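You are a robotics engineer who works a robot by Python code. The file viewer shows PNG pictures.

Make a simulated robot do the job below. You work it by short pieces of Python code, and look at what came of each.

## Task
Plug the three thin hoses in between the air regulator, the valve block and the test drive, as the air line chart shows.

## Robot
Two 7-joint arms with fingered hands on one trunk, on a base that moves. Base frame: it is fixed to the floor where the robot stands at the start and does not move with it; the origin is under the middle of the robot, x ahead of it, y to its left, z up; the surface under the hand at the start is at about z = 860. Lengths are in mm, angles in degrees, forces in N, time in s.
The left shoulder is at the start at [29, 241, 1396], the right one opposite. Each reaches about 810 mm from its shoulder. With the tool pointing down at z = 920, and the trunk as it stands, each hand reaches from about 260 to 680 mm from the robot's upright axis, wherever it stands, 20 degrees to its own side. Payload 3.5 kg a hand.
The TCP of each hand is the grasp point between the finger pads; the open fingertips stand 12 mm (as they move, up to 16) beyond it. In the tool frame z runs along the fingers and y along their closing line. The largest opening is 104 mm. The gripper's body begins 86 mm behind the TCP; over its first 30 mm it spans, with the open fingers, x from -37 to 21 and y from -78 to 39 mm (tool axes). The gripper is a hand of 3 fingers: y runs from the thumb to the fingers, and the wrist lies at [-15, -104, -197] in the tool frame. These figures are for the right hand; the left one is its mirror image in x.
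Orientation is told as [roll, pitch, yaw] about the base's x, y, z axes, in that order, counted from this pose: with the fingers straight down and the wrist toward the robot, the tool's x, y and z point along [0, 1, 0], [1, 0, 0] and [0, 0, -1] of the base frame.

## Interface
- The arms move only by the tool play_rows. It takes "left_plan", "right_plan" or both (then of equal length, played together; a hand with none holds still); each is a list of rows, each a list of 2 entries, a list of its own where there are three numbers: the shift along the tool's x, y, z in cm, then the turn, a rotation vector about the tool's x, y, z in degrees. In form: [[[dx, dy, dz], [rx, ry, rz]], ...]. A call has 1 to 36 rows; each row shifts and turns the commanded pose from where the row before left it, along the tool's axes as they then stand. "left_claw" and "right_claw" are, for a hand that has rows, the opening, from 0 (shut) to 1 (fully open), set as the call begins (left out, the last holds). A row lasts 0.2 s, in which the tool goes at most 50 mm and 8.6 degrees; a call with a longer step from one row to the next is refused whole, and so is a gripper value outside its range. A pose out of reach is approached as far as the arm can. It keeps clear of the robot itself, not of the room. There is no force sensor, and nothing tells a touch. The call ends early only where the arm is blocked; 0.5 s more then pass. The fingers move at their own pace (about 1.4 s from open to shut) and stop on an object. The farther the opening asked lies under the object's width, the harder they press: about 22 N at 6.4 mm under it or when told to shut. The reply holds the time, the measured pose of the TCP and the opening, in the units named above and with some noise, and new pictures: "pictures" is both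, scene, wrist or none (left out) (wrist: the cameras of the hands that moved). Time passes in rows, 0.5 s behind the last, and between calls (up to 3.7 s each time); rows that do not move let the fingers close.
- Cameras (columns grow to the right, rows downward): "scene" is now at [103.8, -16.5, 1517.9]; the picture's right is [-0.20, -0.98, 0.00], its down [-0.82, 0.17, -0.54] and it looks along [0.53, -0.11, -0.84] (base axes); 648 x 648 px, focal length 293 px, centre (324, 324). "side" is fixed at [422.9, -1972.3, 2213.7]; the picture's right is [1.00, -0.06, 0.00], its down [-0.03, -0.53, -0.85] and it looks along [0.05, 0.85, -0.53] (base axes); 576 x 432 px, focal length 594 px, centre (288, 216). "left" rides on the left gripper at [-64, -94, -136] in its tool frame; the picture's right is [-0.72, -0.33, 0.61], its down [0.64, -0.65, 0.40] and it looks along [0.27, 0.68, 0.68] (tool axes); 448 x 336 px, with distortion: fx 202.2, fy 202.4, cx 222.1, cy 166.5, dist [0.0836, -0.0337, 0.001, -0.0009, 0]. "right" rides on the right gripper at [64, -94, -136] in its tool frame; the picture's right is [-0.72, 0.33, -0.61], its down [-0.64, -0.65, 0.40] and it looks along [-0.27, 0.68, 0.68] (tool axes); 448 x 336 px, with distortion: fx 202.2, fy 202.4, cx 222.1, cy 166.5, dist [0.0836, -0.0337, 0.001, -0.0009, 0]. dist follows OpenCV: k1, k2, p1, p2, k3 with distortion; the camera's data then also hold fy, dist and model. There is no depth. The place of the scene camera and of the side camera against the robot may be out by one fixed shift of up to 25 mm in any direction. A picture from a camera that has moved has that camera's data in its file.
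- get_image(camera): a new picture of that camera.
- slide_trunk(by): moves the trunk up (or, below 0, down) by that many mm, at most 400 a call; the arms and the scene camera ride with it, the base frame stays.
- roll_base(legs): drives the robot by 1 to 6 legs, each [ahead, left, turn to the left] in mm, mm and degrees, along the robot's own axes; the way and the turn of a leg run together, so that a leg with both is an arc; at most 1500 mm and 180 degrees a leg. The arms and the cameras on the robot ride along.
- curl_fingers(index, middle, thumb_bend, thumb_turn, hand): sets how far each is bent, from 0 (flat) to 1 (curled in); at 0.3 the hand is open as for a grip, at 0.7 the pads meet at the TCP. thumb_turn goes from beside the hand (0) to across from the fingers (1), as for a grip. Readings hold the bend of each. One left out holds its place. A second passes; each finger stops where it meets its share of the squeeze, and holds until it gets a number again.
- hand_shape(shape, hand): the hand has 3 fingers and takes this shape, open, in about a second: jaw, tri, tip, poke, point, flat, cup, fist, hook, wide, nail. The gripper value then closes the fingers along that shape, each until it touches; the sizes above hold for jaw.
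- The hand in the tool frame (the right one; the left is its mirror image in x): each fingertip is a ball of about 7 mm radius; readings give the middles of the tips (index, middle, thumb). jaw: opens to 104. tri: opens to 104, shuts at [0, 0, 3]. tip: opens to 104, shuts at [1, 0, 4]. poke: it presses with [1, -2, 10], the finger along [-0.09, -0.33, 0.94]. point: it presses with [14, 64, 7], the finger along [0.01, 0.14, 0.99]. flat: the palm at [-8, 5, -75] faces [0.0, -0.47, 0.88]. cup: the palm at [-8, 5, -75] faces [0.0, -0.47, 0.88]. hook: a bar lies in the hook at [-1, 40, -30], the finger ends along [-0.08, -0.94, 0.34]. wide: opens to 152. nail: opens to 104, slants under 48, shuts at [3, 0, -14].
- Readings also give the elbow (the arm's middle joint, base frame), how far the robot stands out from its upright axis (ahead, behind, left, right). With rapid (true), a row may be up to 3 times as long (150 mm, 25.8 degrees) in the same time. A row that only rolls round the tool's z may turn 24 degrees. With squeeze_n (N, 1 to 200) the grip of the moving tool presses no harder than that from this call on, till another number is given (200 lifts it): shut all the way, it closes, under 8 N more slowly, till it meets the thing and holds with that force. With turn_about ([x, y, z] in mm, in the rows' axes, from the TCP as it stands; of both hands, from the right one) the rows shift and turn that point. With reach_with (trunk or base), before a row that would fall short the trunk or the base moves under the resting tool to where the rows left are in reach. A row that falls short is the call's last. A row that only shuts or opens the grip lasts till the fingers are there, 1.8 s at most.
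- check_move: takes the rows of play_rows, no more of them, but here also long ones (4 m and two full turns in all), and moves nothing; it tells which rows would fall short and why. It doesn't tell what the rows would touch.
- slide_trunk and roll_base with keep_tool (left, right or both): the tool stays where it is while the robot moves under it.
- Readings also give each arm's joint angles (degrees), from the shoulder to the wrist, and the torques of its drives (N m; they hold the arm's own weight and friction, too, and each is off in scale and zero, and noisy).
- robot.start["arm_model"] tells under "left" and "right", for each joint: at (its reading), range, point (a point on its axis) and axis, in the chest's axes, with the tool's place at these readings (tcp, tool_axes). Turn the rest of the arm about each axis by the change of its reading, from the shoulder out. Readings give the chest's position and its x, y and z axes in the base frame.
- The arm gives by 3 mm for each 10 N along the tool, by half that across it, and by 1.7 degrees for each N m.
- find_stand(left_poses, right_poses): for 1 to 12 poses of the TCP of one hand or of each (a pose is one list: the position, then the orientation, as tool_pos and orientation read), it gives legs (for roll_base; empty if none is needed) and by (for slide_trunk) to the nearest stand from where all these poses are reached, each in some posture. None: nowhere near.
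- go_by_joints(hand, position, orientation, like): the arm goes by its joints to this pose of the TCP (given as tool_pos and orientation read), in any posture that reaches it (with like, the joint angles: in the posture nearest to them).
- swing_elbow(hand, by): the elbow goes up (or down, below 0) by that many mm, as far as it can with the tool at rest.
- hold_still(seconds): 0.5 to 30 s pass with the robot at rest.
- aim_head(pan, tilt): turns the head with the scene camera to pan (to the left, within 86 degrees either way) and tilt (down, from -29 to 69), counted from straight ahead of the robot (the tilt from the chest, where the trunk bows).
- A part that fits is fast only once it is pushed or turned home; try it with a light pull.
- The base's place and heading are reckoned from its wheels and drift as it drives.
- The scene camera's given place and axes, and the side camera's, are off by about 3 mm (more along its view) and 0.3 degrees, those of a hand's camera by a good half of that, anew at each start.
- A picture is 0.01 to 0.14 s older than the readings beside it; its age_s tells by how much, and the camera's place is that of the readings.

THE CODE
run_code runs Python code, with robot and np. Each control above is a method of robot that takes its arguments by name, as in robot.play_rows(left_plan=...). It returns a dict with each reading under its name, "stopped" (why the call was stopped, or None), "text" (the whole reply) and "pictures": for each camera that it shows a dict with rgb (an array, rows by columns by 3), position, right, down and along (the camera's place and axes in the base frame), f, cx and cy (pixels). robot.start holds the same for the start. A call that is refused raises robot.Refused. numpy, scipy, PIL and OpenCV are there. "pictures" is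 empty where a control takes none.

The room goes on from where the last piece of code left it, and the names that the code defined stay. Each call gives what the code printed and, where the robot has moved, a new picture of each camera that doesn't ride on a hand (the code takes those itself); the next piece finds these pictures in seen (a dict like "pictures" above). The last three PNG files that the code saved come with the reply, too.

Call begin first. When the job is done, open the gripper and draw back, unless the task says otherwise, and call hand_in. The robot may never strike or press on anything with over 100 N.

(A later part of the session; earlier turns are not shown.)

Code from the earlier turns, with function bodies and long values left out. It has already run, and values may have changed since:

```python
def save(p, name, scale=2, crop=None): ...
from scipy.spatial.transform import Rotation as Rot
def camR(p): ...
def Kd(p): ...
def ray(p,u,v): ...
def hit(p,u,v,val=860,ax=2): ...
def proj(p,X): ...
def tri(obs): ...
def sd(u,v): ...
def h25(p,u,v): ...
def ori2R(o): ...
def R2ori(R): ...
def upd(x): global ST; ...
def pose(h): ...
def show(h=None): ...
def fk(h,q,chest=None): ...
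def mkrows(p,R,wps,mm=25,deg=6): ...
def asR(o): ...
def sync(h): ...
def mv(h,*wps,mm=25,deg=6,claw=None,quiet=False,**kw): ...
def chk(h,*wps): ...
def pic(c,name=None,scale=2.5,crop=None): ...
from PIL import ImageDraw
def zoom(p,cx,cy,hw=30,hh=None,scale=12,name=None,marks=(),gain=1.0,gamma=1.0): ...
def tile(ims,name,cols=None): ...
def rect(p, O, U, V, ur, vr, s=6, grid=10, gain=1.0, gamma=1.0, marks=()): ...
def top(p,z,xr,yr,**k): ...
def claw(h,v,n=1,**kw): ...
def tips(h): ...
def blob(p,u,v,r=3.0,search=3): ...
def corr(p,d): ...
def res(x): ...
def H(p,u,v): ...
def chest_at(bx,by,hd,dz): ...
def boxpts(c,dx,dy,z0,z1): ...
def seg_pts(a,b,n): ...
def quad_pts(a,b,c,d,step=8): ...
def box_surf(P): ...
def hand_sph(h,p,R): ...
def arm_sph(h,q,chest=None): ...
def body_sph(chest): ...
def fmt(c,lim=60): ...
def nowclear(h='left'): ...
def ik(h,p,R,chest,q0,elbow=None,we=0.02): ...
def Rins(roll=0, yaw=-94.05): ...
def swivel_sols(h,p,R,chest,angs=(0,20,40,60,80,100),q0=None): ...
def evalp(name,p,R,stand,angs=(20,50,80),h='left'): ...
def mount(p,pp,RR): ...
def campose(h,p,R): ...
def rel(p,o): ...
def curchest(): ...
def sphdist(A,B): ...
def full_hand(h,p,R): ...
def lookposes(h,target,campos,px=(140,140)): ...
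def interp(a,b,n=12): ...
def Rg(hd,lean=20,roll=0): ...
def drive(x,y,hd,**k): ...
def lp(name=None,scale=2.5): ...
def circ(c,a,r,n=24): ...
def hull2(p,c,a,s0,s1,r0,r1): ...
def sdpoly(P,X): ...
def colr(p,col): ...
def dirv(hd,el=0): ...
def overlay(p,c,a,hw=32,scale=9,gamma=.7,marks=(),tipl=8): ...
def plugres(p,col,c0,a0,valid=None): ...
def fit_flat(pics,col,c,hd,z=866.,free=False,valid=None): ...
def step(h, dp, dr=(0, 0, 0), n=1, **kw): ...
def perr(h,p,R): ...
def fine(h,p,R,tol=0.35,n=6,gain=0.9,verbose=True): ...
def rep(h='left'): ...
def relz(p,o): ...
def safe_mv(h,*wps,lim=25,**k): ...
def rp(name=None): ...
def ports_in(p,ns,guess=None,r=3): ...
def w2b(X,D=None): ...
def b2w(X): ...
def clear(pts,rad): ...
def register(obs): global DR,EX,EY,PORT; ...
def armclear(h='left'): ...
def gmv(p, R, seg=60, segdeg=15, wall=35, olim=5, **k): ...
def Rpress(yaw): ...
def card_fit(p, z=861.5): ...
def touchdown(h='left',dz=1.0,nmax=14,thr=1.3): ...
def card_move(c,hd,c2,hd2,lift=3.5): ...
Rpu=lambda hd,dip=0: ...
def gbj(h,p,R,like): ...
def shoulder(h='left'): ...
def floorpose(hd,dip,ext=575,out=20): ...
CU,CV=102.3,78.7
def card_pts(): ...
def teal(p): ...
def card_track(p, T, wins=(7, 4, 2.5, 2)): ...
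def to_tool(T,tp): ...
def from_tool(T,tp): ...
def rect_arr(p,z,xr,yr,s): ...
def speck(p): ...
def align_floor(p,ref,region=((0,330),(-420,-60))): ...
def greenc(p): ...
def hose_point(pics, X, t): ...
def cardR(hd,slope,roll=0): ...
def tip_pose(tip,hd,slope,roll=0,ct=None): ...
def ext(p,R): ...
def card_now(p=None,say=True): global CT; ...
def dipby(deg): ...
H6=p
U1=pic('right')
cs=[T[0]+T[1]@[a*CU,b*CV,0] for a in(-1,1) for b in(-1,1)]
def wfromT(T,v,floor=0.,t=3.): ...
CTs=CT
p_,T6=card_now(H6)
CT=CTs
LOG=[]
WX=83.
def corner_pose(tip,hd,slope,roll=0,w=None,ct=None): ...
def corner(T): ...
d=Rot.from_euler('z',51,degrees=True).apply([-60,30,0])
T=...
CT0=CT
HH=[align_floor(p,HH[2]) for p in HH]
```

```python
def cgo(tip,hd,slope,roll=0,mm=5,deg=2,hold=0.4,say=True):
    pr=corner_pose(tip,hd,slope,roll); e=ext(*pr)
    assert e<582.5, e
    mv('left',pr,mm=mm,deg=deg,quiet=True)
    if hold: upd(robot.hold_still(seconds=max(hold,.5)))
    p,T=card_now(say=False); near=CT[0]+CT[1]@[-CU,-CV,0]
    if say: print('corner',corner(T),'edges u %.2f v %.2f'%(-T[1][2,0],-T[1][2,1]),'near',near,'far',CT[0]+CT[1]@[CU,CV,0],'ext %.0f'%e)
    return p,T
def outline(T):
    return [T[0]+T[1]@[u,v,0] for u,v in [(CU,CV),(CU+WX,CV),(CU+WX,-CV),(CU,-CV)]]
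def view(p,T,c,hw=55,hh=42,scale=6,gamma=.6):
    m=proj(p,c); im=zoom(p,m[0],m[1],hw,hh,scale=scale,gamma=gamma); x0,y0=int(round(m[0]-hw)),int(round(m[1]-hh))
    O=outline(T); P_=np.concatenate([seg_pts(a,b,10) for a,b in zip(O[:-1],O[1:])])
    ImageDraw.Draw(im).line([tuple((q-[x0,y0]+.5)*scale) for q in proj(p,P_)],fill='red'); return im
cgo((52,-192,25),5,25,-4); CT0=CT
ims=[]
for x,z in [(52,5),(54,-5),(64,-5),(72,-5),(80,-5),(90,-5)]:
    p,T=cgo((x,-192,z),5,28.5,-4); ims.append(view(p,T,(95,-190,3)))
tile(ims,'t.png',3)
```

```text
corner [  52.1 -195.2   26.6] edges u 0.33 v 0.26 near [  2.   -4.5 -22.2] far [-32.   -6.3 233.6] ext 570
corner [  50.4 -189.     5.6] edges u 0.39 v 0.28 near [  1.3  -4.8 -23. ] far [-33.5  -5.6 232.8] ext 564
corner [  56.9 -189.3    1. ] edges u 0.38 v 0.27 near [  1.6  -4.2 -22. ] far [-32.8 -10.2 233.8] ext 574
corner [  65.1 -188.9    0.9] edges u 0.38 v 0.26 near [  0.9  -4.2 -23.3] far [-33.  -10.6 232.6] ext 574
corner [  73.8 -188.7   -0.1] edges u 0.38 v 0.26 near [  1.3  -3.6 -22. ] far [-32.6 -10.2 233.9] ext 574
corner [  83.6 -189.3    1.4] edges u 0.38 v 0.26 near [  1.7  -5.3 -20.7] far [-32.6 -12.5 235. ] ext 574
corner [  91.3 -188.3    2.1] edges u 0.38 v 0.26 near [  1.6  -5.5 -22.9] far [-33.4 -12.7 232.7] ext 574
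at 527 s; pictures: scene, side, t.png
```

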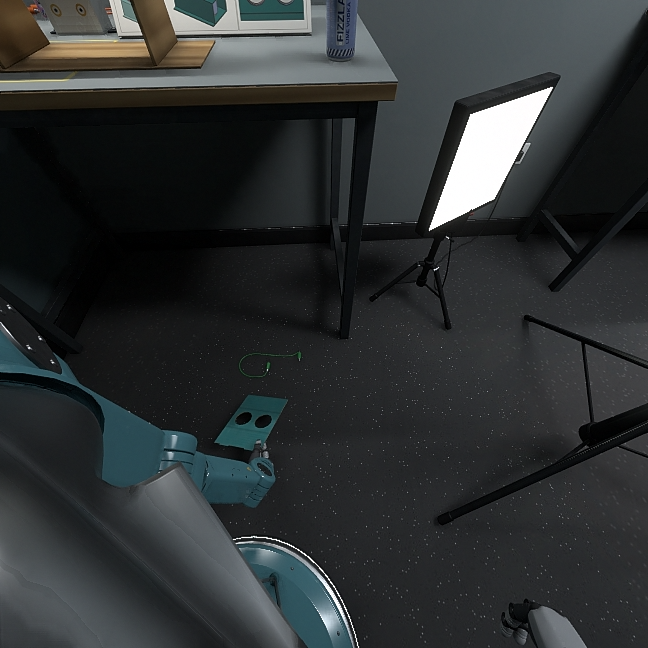

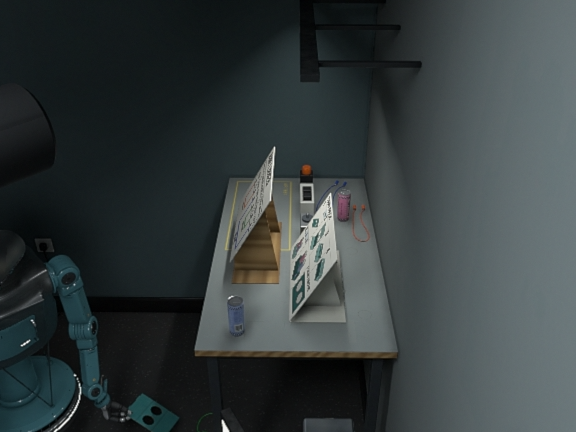

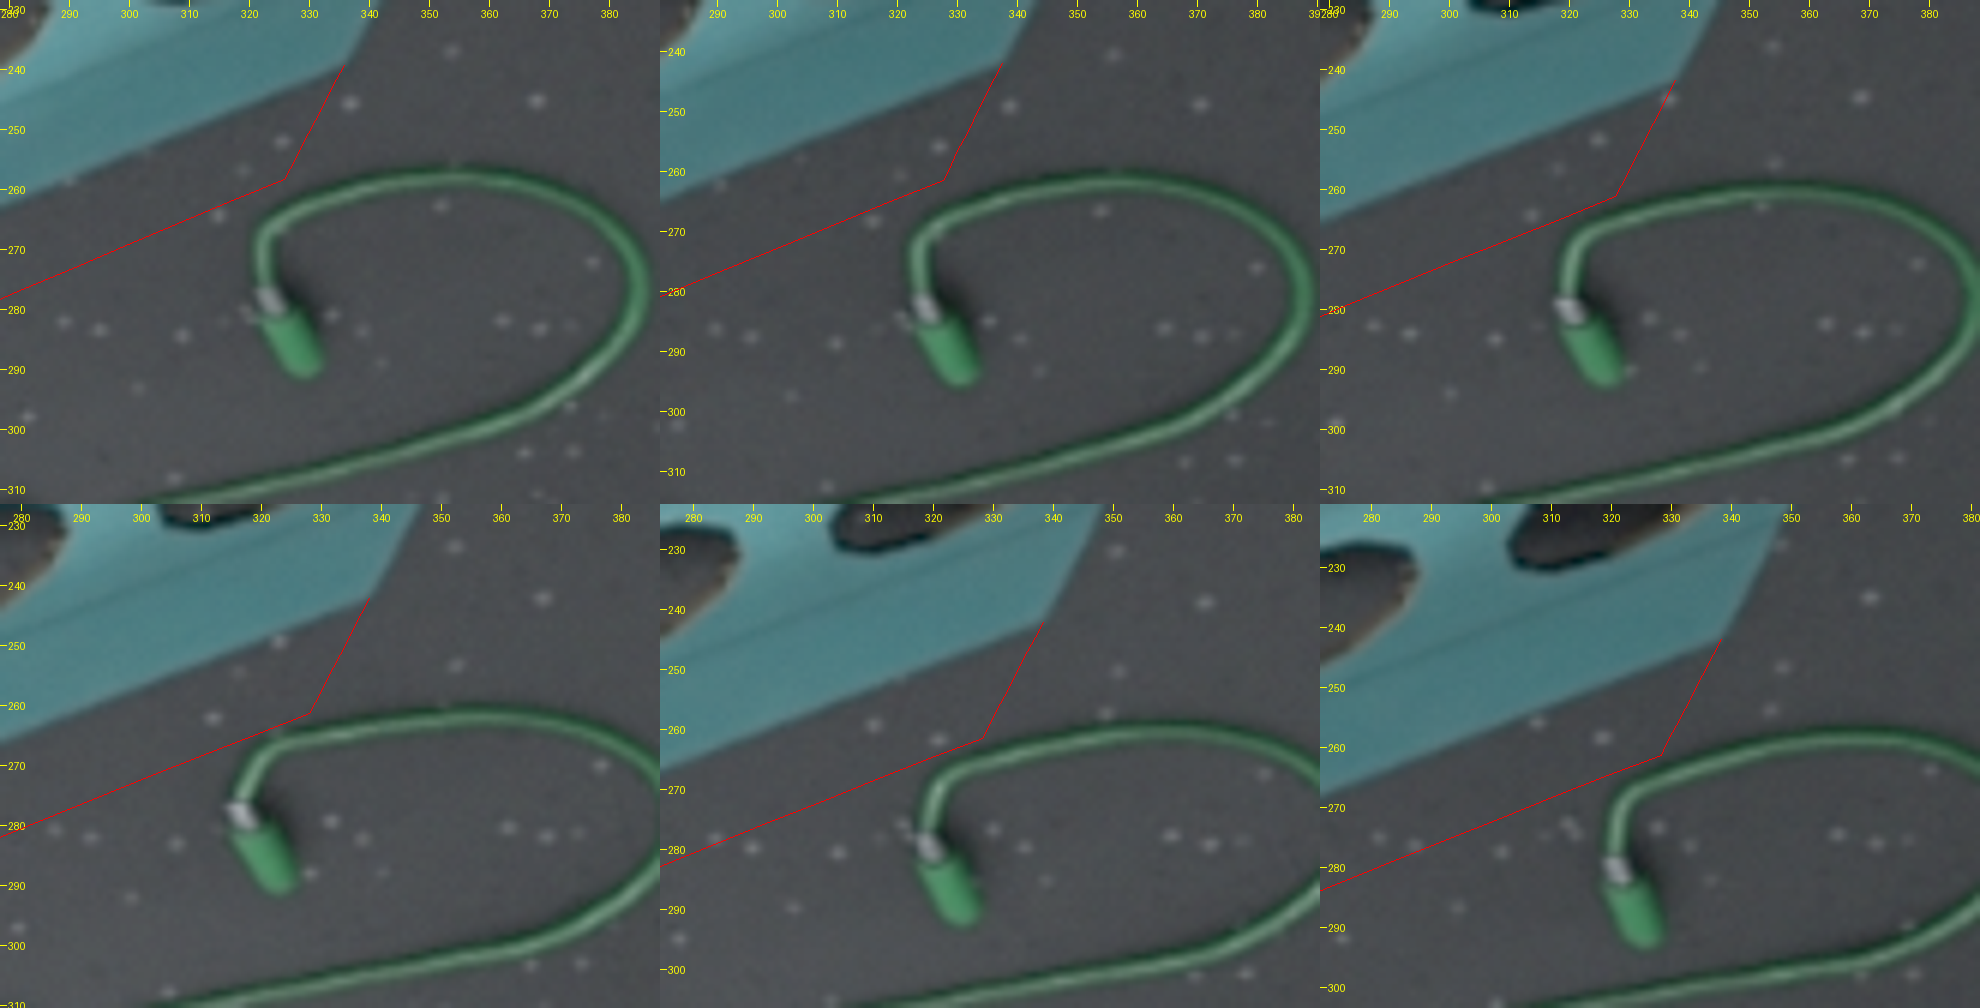

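```python
def survey(poses,xr=(40,230),yr=(-370,-90),s=3):
    global HH,CT0
    HH=[]
    for tip,hd in poses:
        p,T=cgo(tip,hd,20,mm=10,say=False); HH.append(p)
    CT0=CT
    HH=[align_floor(p,HH[0]) for p in HH]
    tile([top(p,3,xr,yr,s=s,grid=20,gamma=.6) for p in HH],'t.png',2)
cgo((70,-192,-3),5,28.5,-4); cgo((65,-192,30),5,25,-4)
survey([((60,-150,45),5),((75,-320,60),-12),((280,-250,140),-3)])
```

```text
corner [  70.5 -189.2    0.7] edges u 0.39 v 0.26 near [  2.9  -4.  -24. ] far [-32.  -10.1 231.7] ext 572
corner [  65.9 -188.3   33. ] edges u 0.34 v 0.24 near [  2.2  -5.5 -22.7] far [-33.4  -9.6 233. ] ext 564
Traceback (most recent call last):
  File "code80", line 11, in <module>
    survey([((60,-150,45),5),((75,-320,60),-12),((280,-250,140),-3)])
    ~~~~~~^^^^^^^^^^^^^^^^^^^^^^^^^^^^^^^^^^^^^^^^^^^^^^^^^^^^^^^^^^^
  File "code80", line 6, in survey
    p,T=cgo(tip,hd,20,mm=10,say=False); HH.append(p)
        ~~~^^^^^^^^^^^^^^^^^^^^^^^^^^^
  File "code79", line 4, in cgo
    assert e<582.5, e
           ^^^^^^^
AssertionError: 586.8741955379606
at 531 s; pictures: scene, side
```

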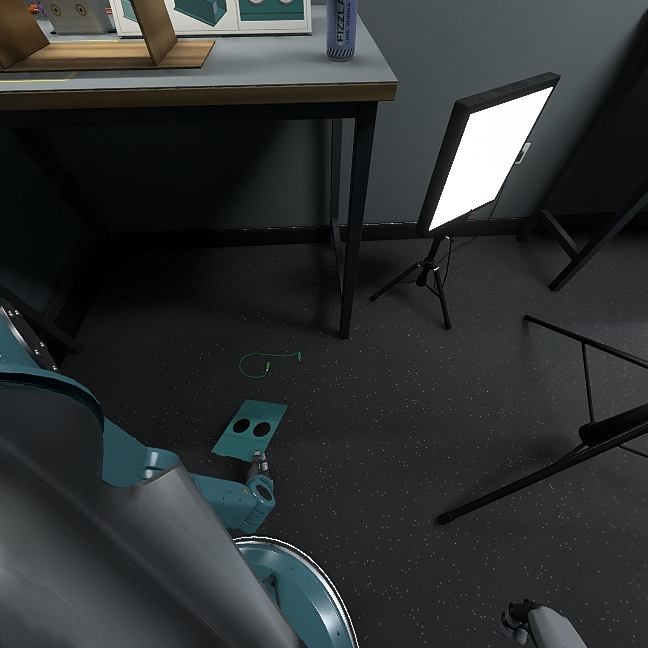

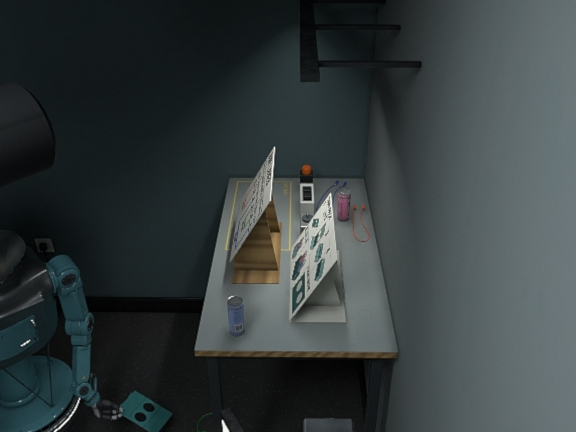

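```python
def survey(poses,xr=(40,230),yr=(-370,-90),s=3):
    global HH,CT0
    HH=[]
    for tip,hd,sl in poses:
        p,T=cgo(tip,hd,sl,mm=10,say=False); HH.append(p)
    HH=[align_floor(p,HH[0]) for p in HH]
    tile([top(p,3,xr,yr,s=s,grid=20,gamma=.6) for p in HH],'t.png',2)
survey([((60,-120,40),5,26),((70,-320,45),-12,26),((300,-250,200),-3,12)])
```

```text
align 61 [ 0.  0. -0.  0. -0. -0.]
align 37 [-0.33  0.91 -0.92 -0.01 -0.06 -0.03]
align 30 [ 0.36  0.73  2.56  0.09 -0.06 -0.01]
at 542 s; pictures: scene, side, t.png
```

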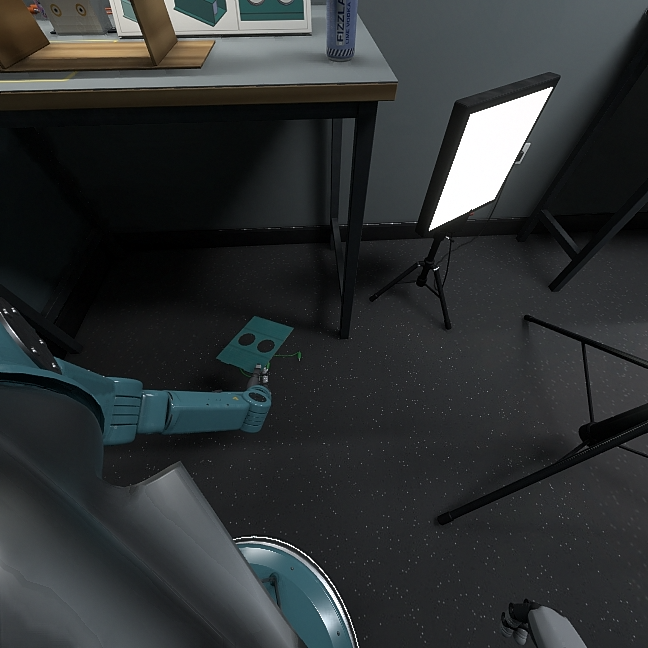

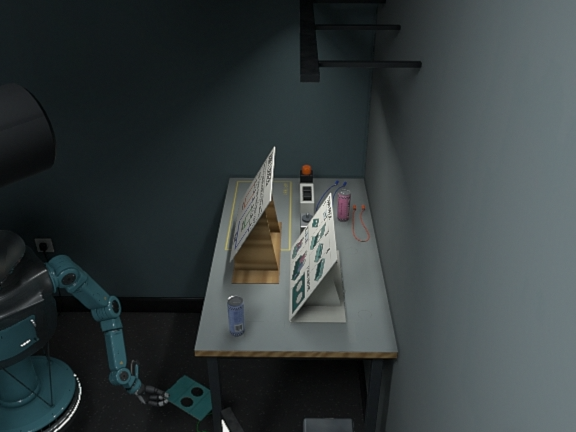

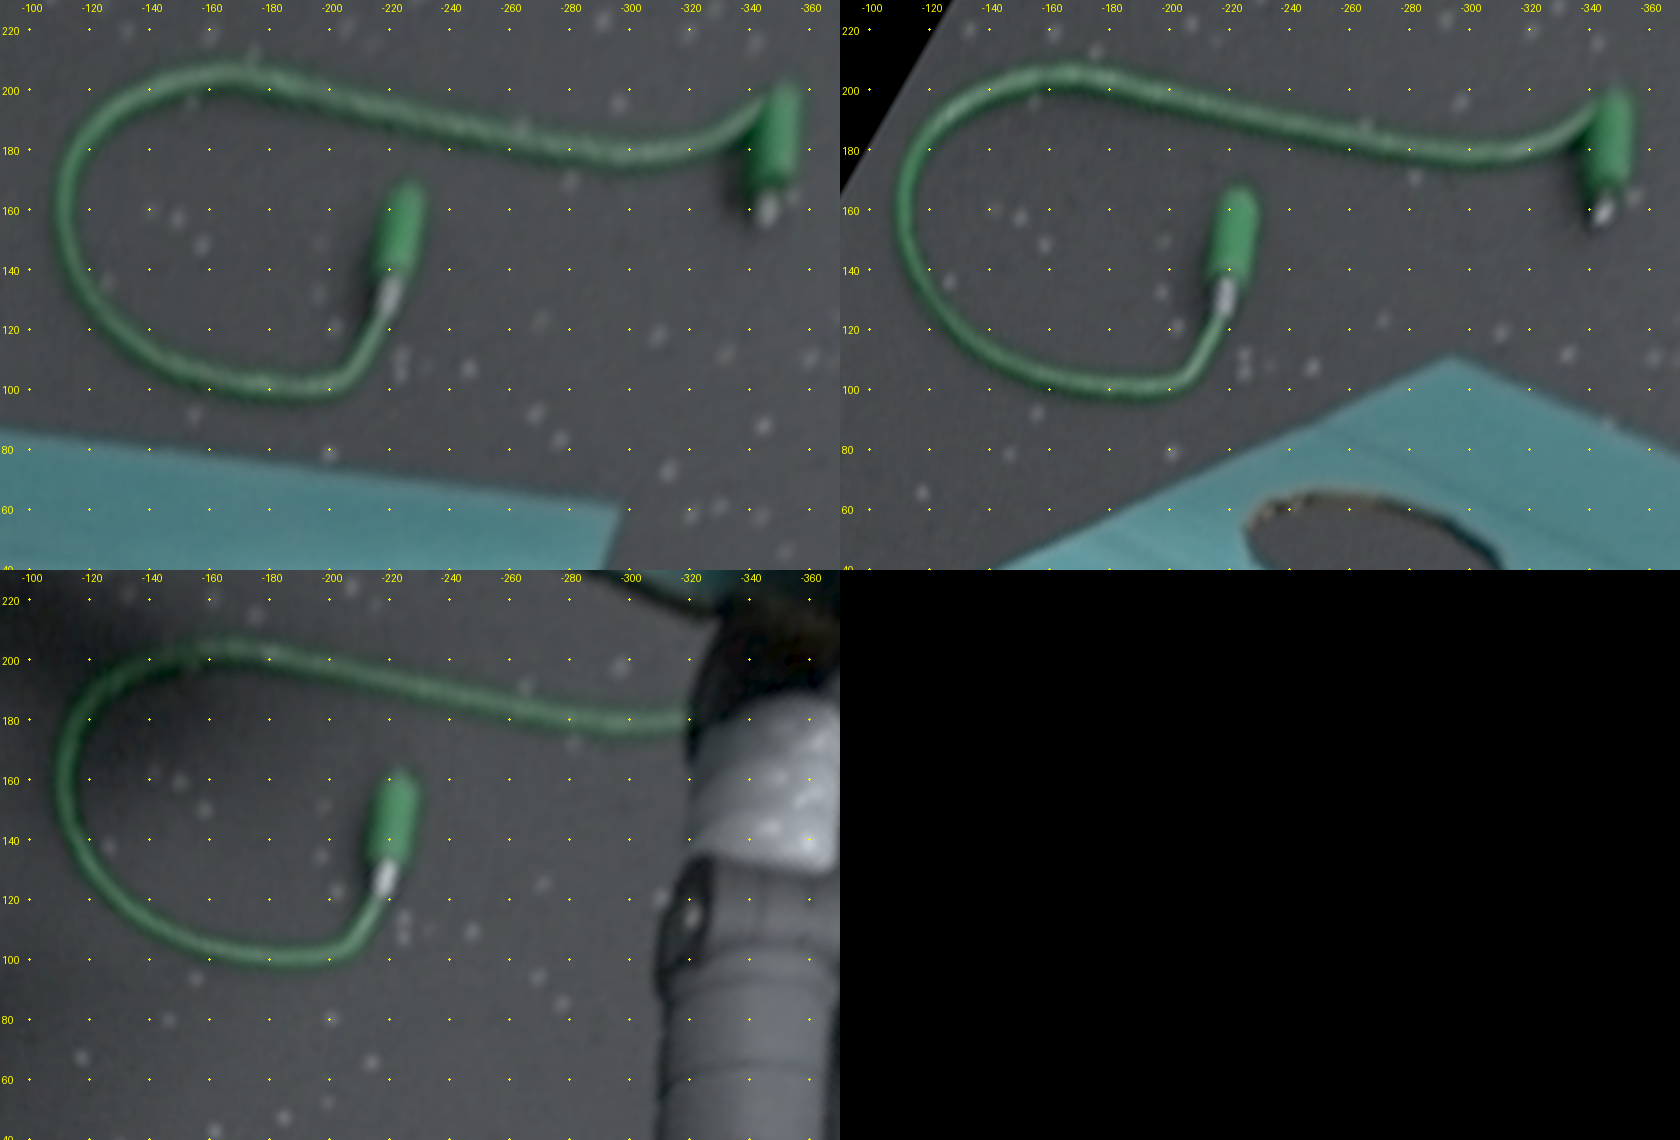

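```python
print(CT)
p=lp('l.png')
s=pic('scene','s.png')
sd=pic('side','sd.png')
show()
```

```text
(array([-13.3,  -6.6, 106.1]), array([[ 0.5, -0.9, -0. ],
       [-0. ,  0. , -1. ],
       [ 0.9,  0.5, -0. ]]))
left [-0.3, -234.1, 261.7] [1.8, 78.1, -178.7] w 0.0 q [19.0, 29.8, -36.9, 66.3, -33.2, -47.6, -62.0] elb [-227.3, -88.6, 626.5]
right [-544.1, -608.2, 479.2] [0.5, 10.2, -29.4] w 8.9 q [20.0, 57.3, -45.0, 142.6, 10.5, -70.8, 46.2] elb [-885.2, -636.0, 714.5]
 base [-625.9, -196.1, -51.1] chest [-517.9, -325.5, 907.3] [0.5563, -0.6833, -0.473] out [449.0, 240.0, 477.0, 555.0] t 542.3
at 542 s; pictures: l.png, s.png, sd.png
```

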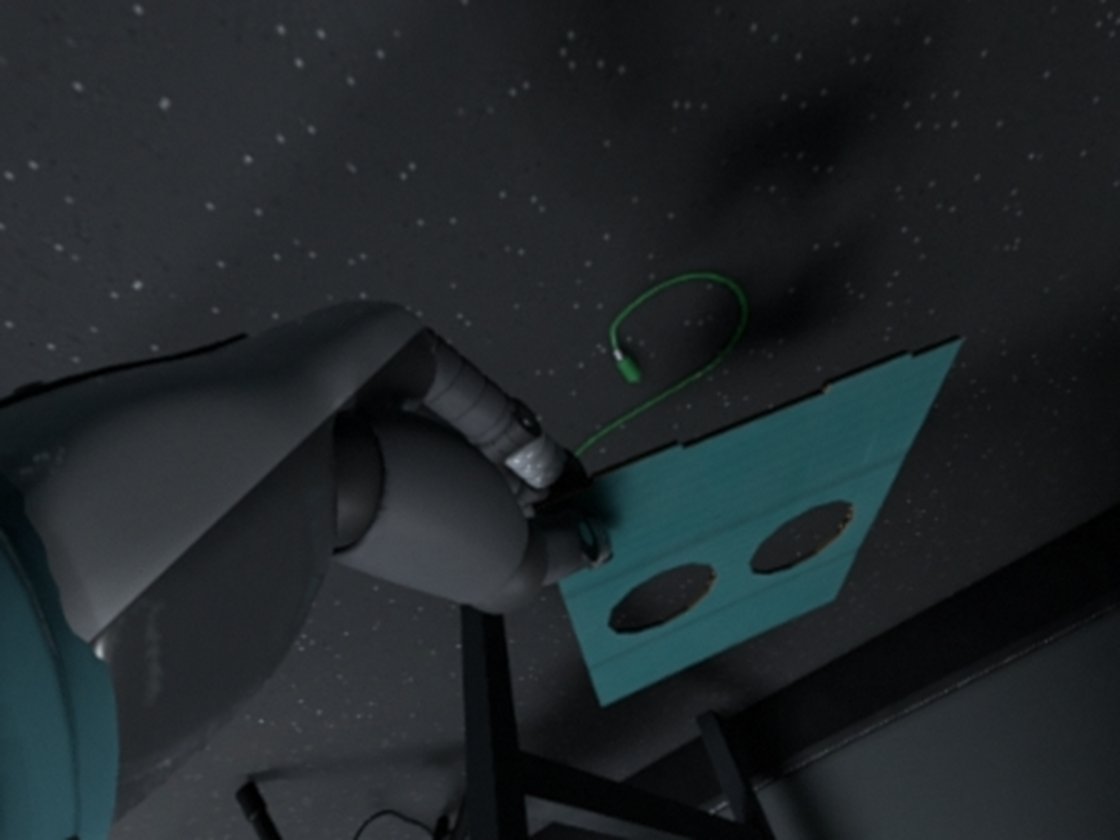

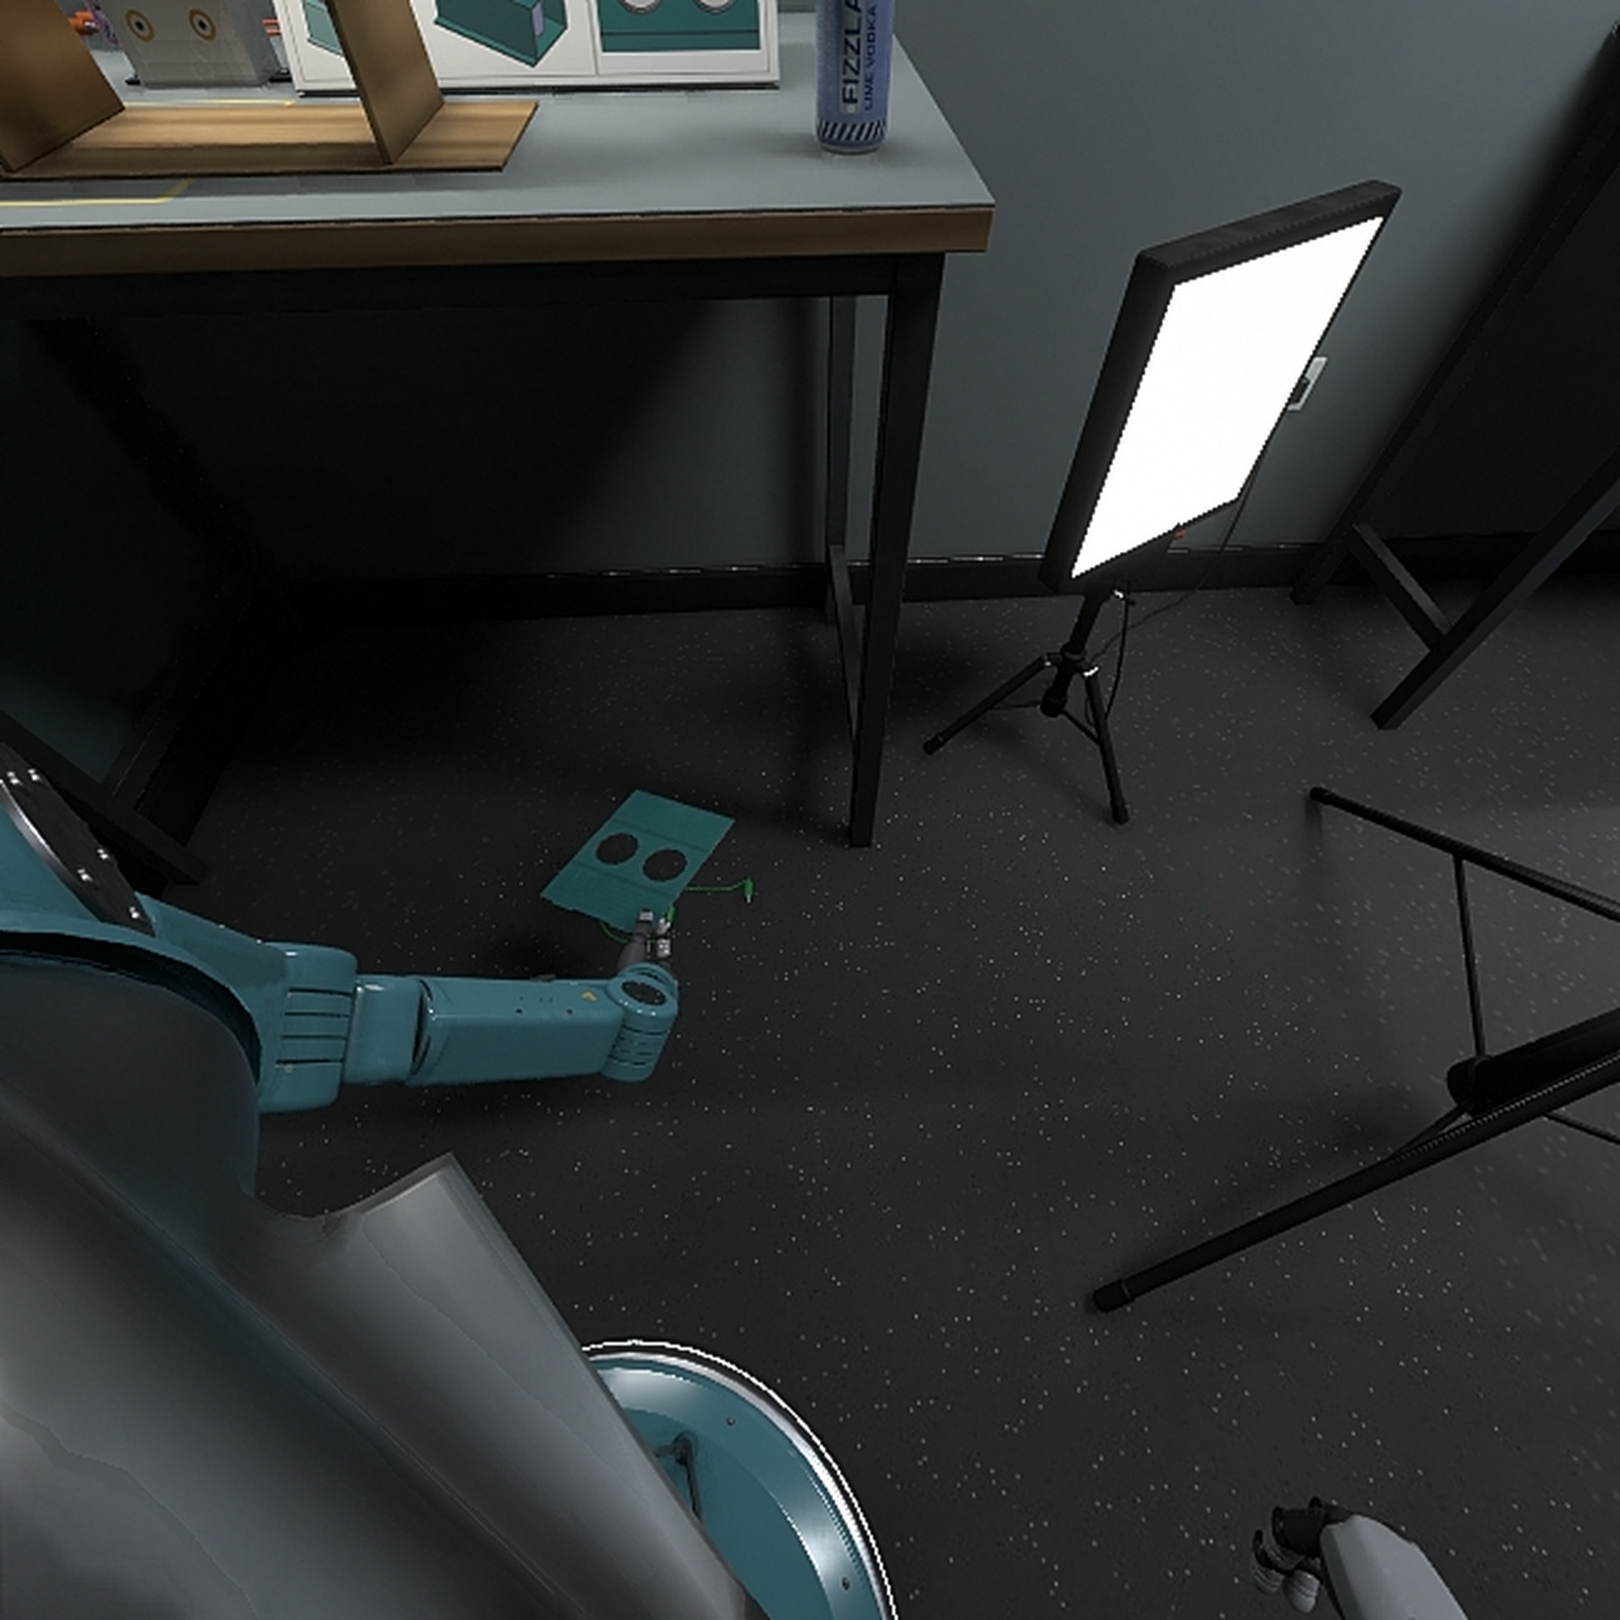

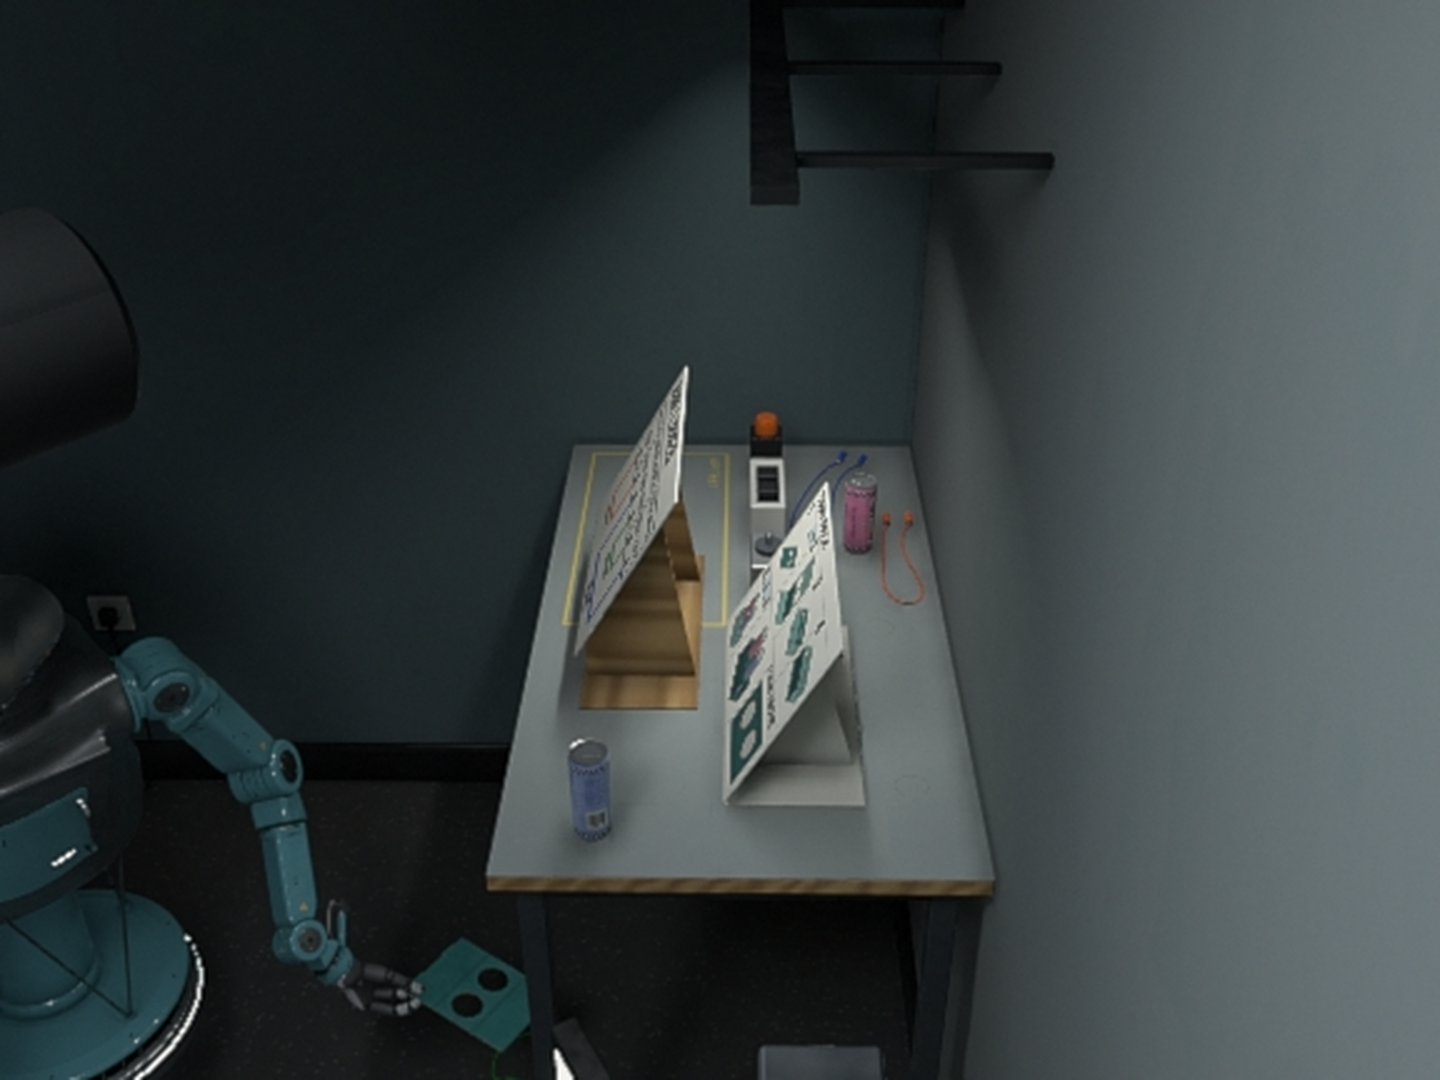

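```python
for tip in [(170,-335,-5),(200,-330,-5),(205,-240,-5),(220,-150,-5),(220,-100,-5)]:
    print(tip,[(hd,[round(ext(*corner_pose(tip,hd,sl))) for sl in (27,28.5,30)]) for hd in (-20,0,20)])
survey([((60,-120,40),5,26),((70,-320,45),-12,26),((130,-420,60),-20,25)],xr=(80,250),yr=(-400,-90),s=3)
print(CT,CT0)
```

```text
(170, -335, -5) [(-20, [594, 585, 577]), (0, [614, 605, 597]), (20, [669, 660, 652])]
(200, -330, -5) [(-20, [599, 591, 584]), (0, [618, 610, 602]), (20, [673, 665, 657])]
(205, -240, -5) [(-20, [603, 595, 587]), (0, [601, 593, 585]), (20, [639, 631, 623])]
(220, -150, -5) [(-20, [623, 615, 607]), (0, [600, 592, 584]), (20, [620, 612, 604])]
(220, -100, -5) [(-20, [637, 629, 621]), (0, [603, 595, 588]), (20, [612, 604, 597])]
align 59 [ 0.  0. -0.  0. -0. -0.]
align 34 [ 1.14  0.44 -0.46 -0.04 -0.04 -0.15]
align 26 [ 2.36  1.65  0.05  0.03 -0.04 -0.38]
(array([-13.2,  -6.2, 105.4]), array([[ 0.5, -0.9,  0. ],
       [-0. , -0. , -1. ],
       [ 0.9,  0.5, -0. ]])) (array([-15. ,  -5.4, 105.7]), array([[ 0.5, -0.9,  0. ],
       [ 0. , -0. , -1. ],
       [ 0.9,  0.5, -0. ]]))
at 555 s; pictures: scene, side, t.png
```

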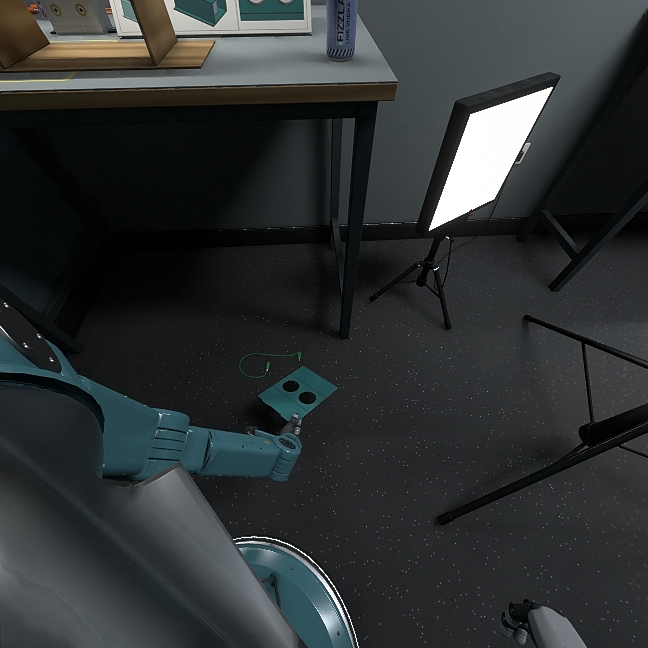

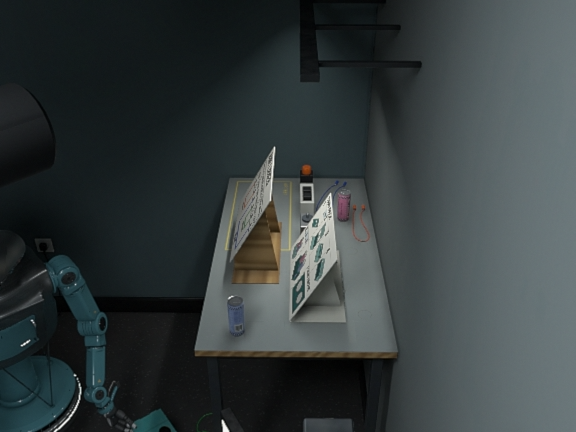

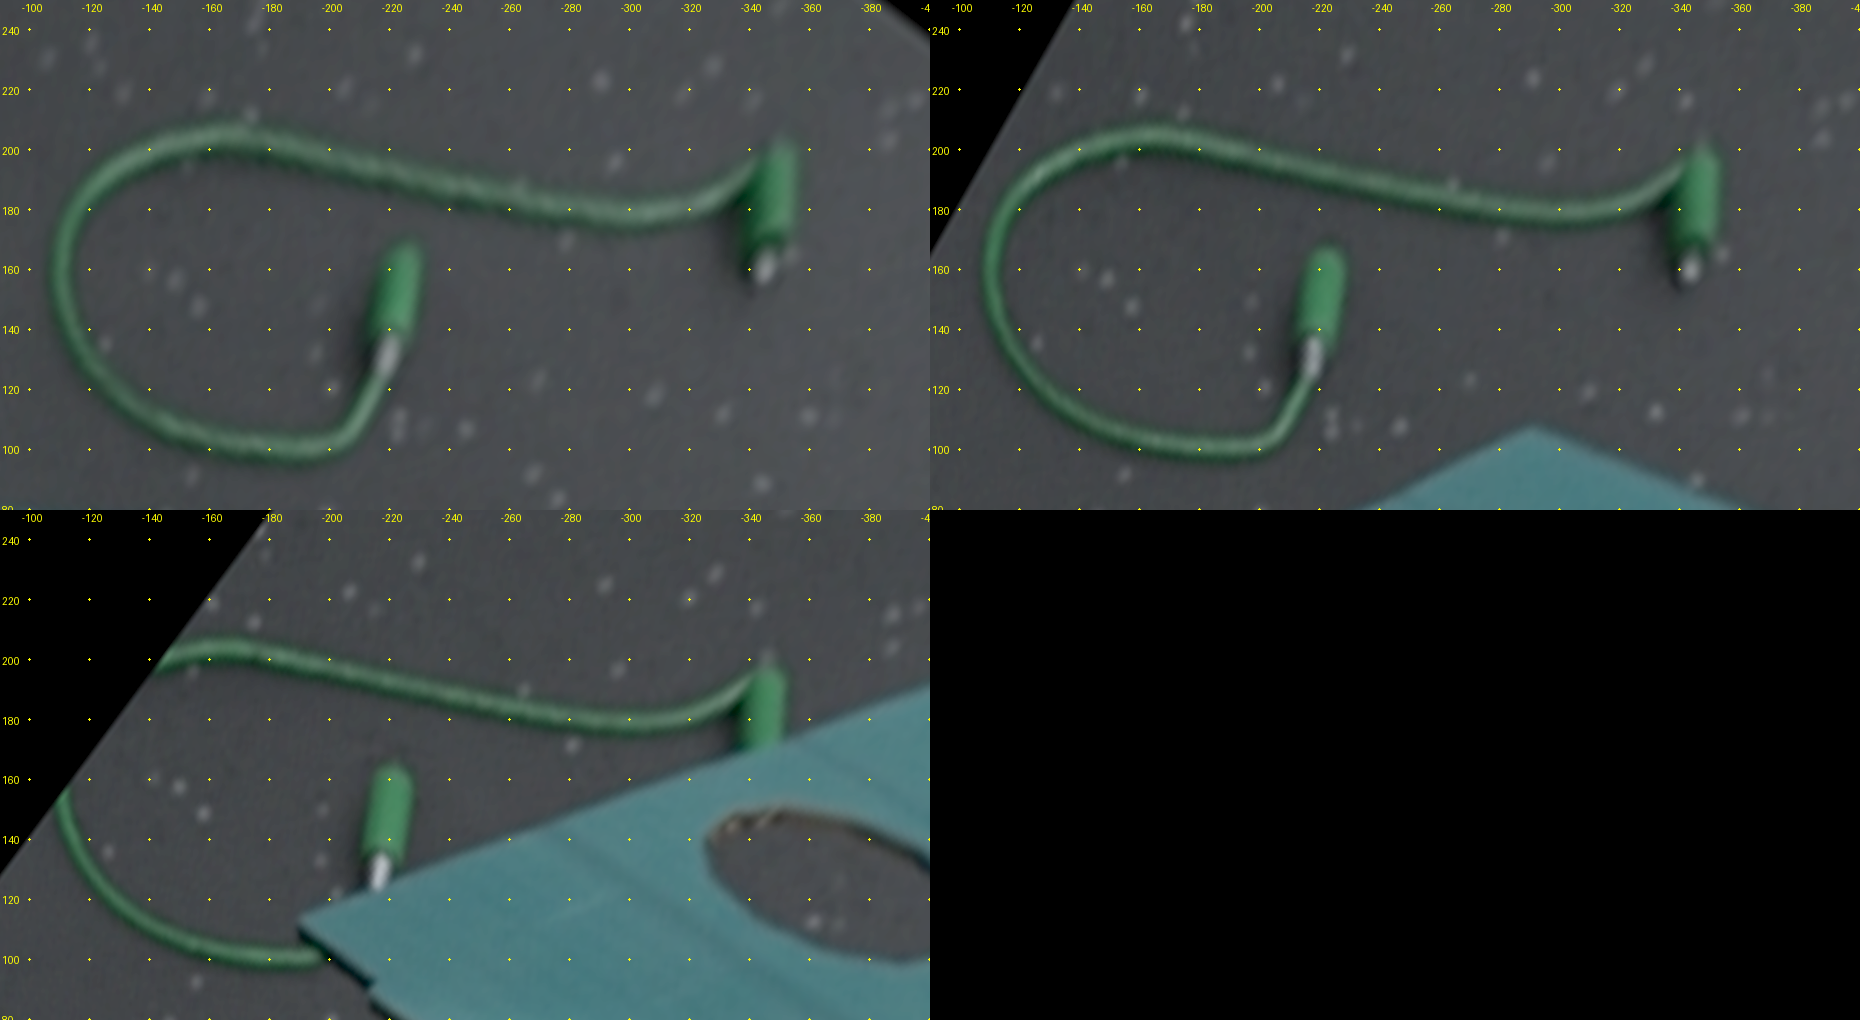

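```python
p,T=cgo((180,-280,120),-5,18,mm=10)
hd=np.radians(-51.1); d=np.array([100,-40.])
leg=[float(d@[np.cos(hd),np.sin(hd)]),float(d@[-np.sin(hd),np.cos(hd)]),0]
x=upd(robot.roll_base(legs=[leg],keep_tool='left')); print(x['stopped']); sync('left'); sync('right'); show()
p,T=card_now(); print(shoulder())
for tip in [(170,-335,-8),(200,-380,-8),(200,-330,-8),(205,-240,-8),(225,-150,-8),(220,-100,-8)]:
    print(tip,[(hd,[round(ext(*corner_pose(tip,hd,sl))) for sl in (27,28.5,30)]) for hd in (-20,0,20)])
```

```text
corner [ 178.3 -276.8  122.9] edges u 0.26 v 0.15 near [  1.5  -5.1 -22.7] far [-33.4  -6.9 233. ] ext 533
None
left [-110.0, -255.2, 212.3] [0.8, 71.9, 178.4] w 0.0 q [7.0, 14.8, -44.0, 62.2, -52.2, -53.5, -47.2] elb [-227.8, -123.0, 612.2]
right [-440.1, -648.2, 480.0] [0.5, 10.2, -29.3] w 8.9 q [20.0, 57.3, -45.1, 142.6, 10.5, -70.8, 46.2] elb [-781.4, -682.0, 716.5]
 base [-524.9, -235.3, -50.9] chest [-415.0, -366.6, 906.0] [0.5576, -0.6818, -0.4735] out [434.0, 240.0, 375.0, 555.0] t 559.9
t 559.9 near [  1.3  -6.4 -22.1] far [-34.3  -5.6 233.6] TIP [ 115.  -230.4  144.9] slope 18.3 ny -0.02 107 0.22 ext 528
[-217.8 -227.8  896.6]
(170, -335, -8) [(-20, [585, 574, 565]), (0, [599, 589, 579]), (20, [642, 632, 622])]
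(200, -380, -8) [(-20, [587, 577, 568]), (0, [610, 601, 591]), (20, [663, 654, 644])]
(200, -330, -8) [(-20, [586, 576, 567]), (0, [598, 588, 579]), (20, [642, 632, 622])]
(205, -240, -8) [(-20, [595, 585, 575]), (0, [586, 576, 567]), (20, [611, 601, 592])]
(225, -150, -8) [(-20, [619, 609, 600]), (0, [589, 579, 570]), (20, [595, 585, 576])]
(220, -100, -8) [(-20, [636, 626, 616]), (0, [595, 586, 577]), (20, [590, 580, 571])]
at 560 s; pictures: scene, side
```

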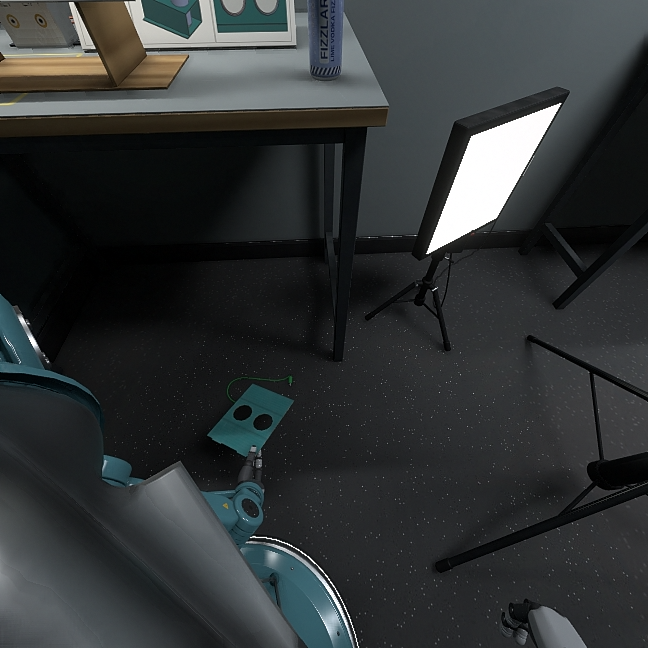

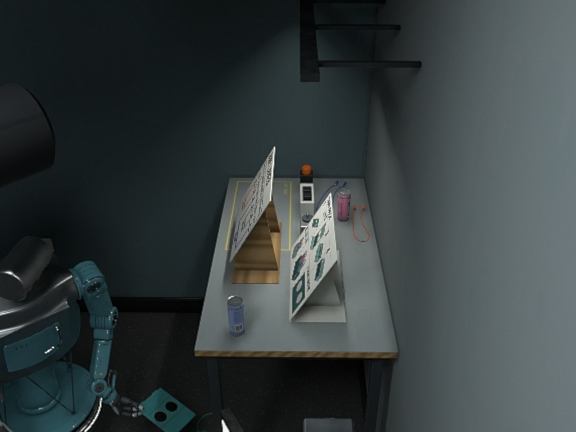

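```python
def minslope(tip,hd,roll=0,lim=580):
    for sl in np.arange(26,40,.25):
        if ext(*corner_pose(tip,hd,sl,roll))<lim: return float(sl)
survey([((150,-300,45),-12,26),((150,-150,45),8,26)],xr=(80,250),yr=(-400,-90),s=3)
print(CT[0]+CT[1]@[CU+WX,CV,-3], CT0[0]+CT0[1]@[CU+WX,CV,-3])
```

```text
align 48 [-0.  0.  0.  0.  0. -0.]
align 32 [-0.05 -0.08  0.03 -0.05  0.05 -0.02]
[ 12.1  -2.1 305.3] [  9.5  -2.8 305.5]
at 565 s; pictures: scene, side, t.png
```

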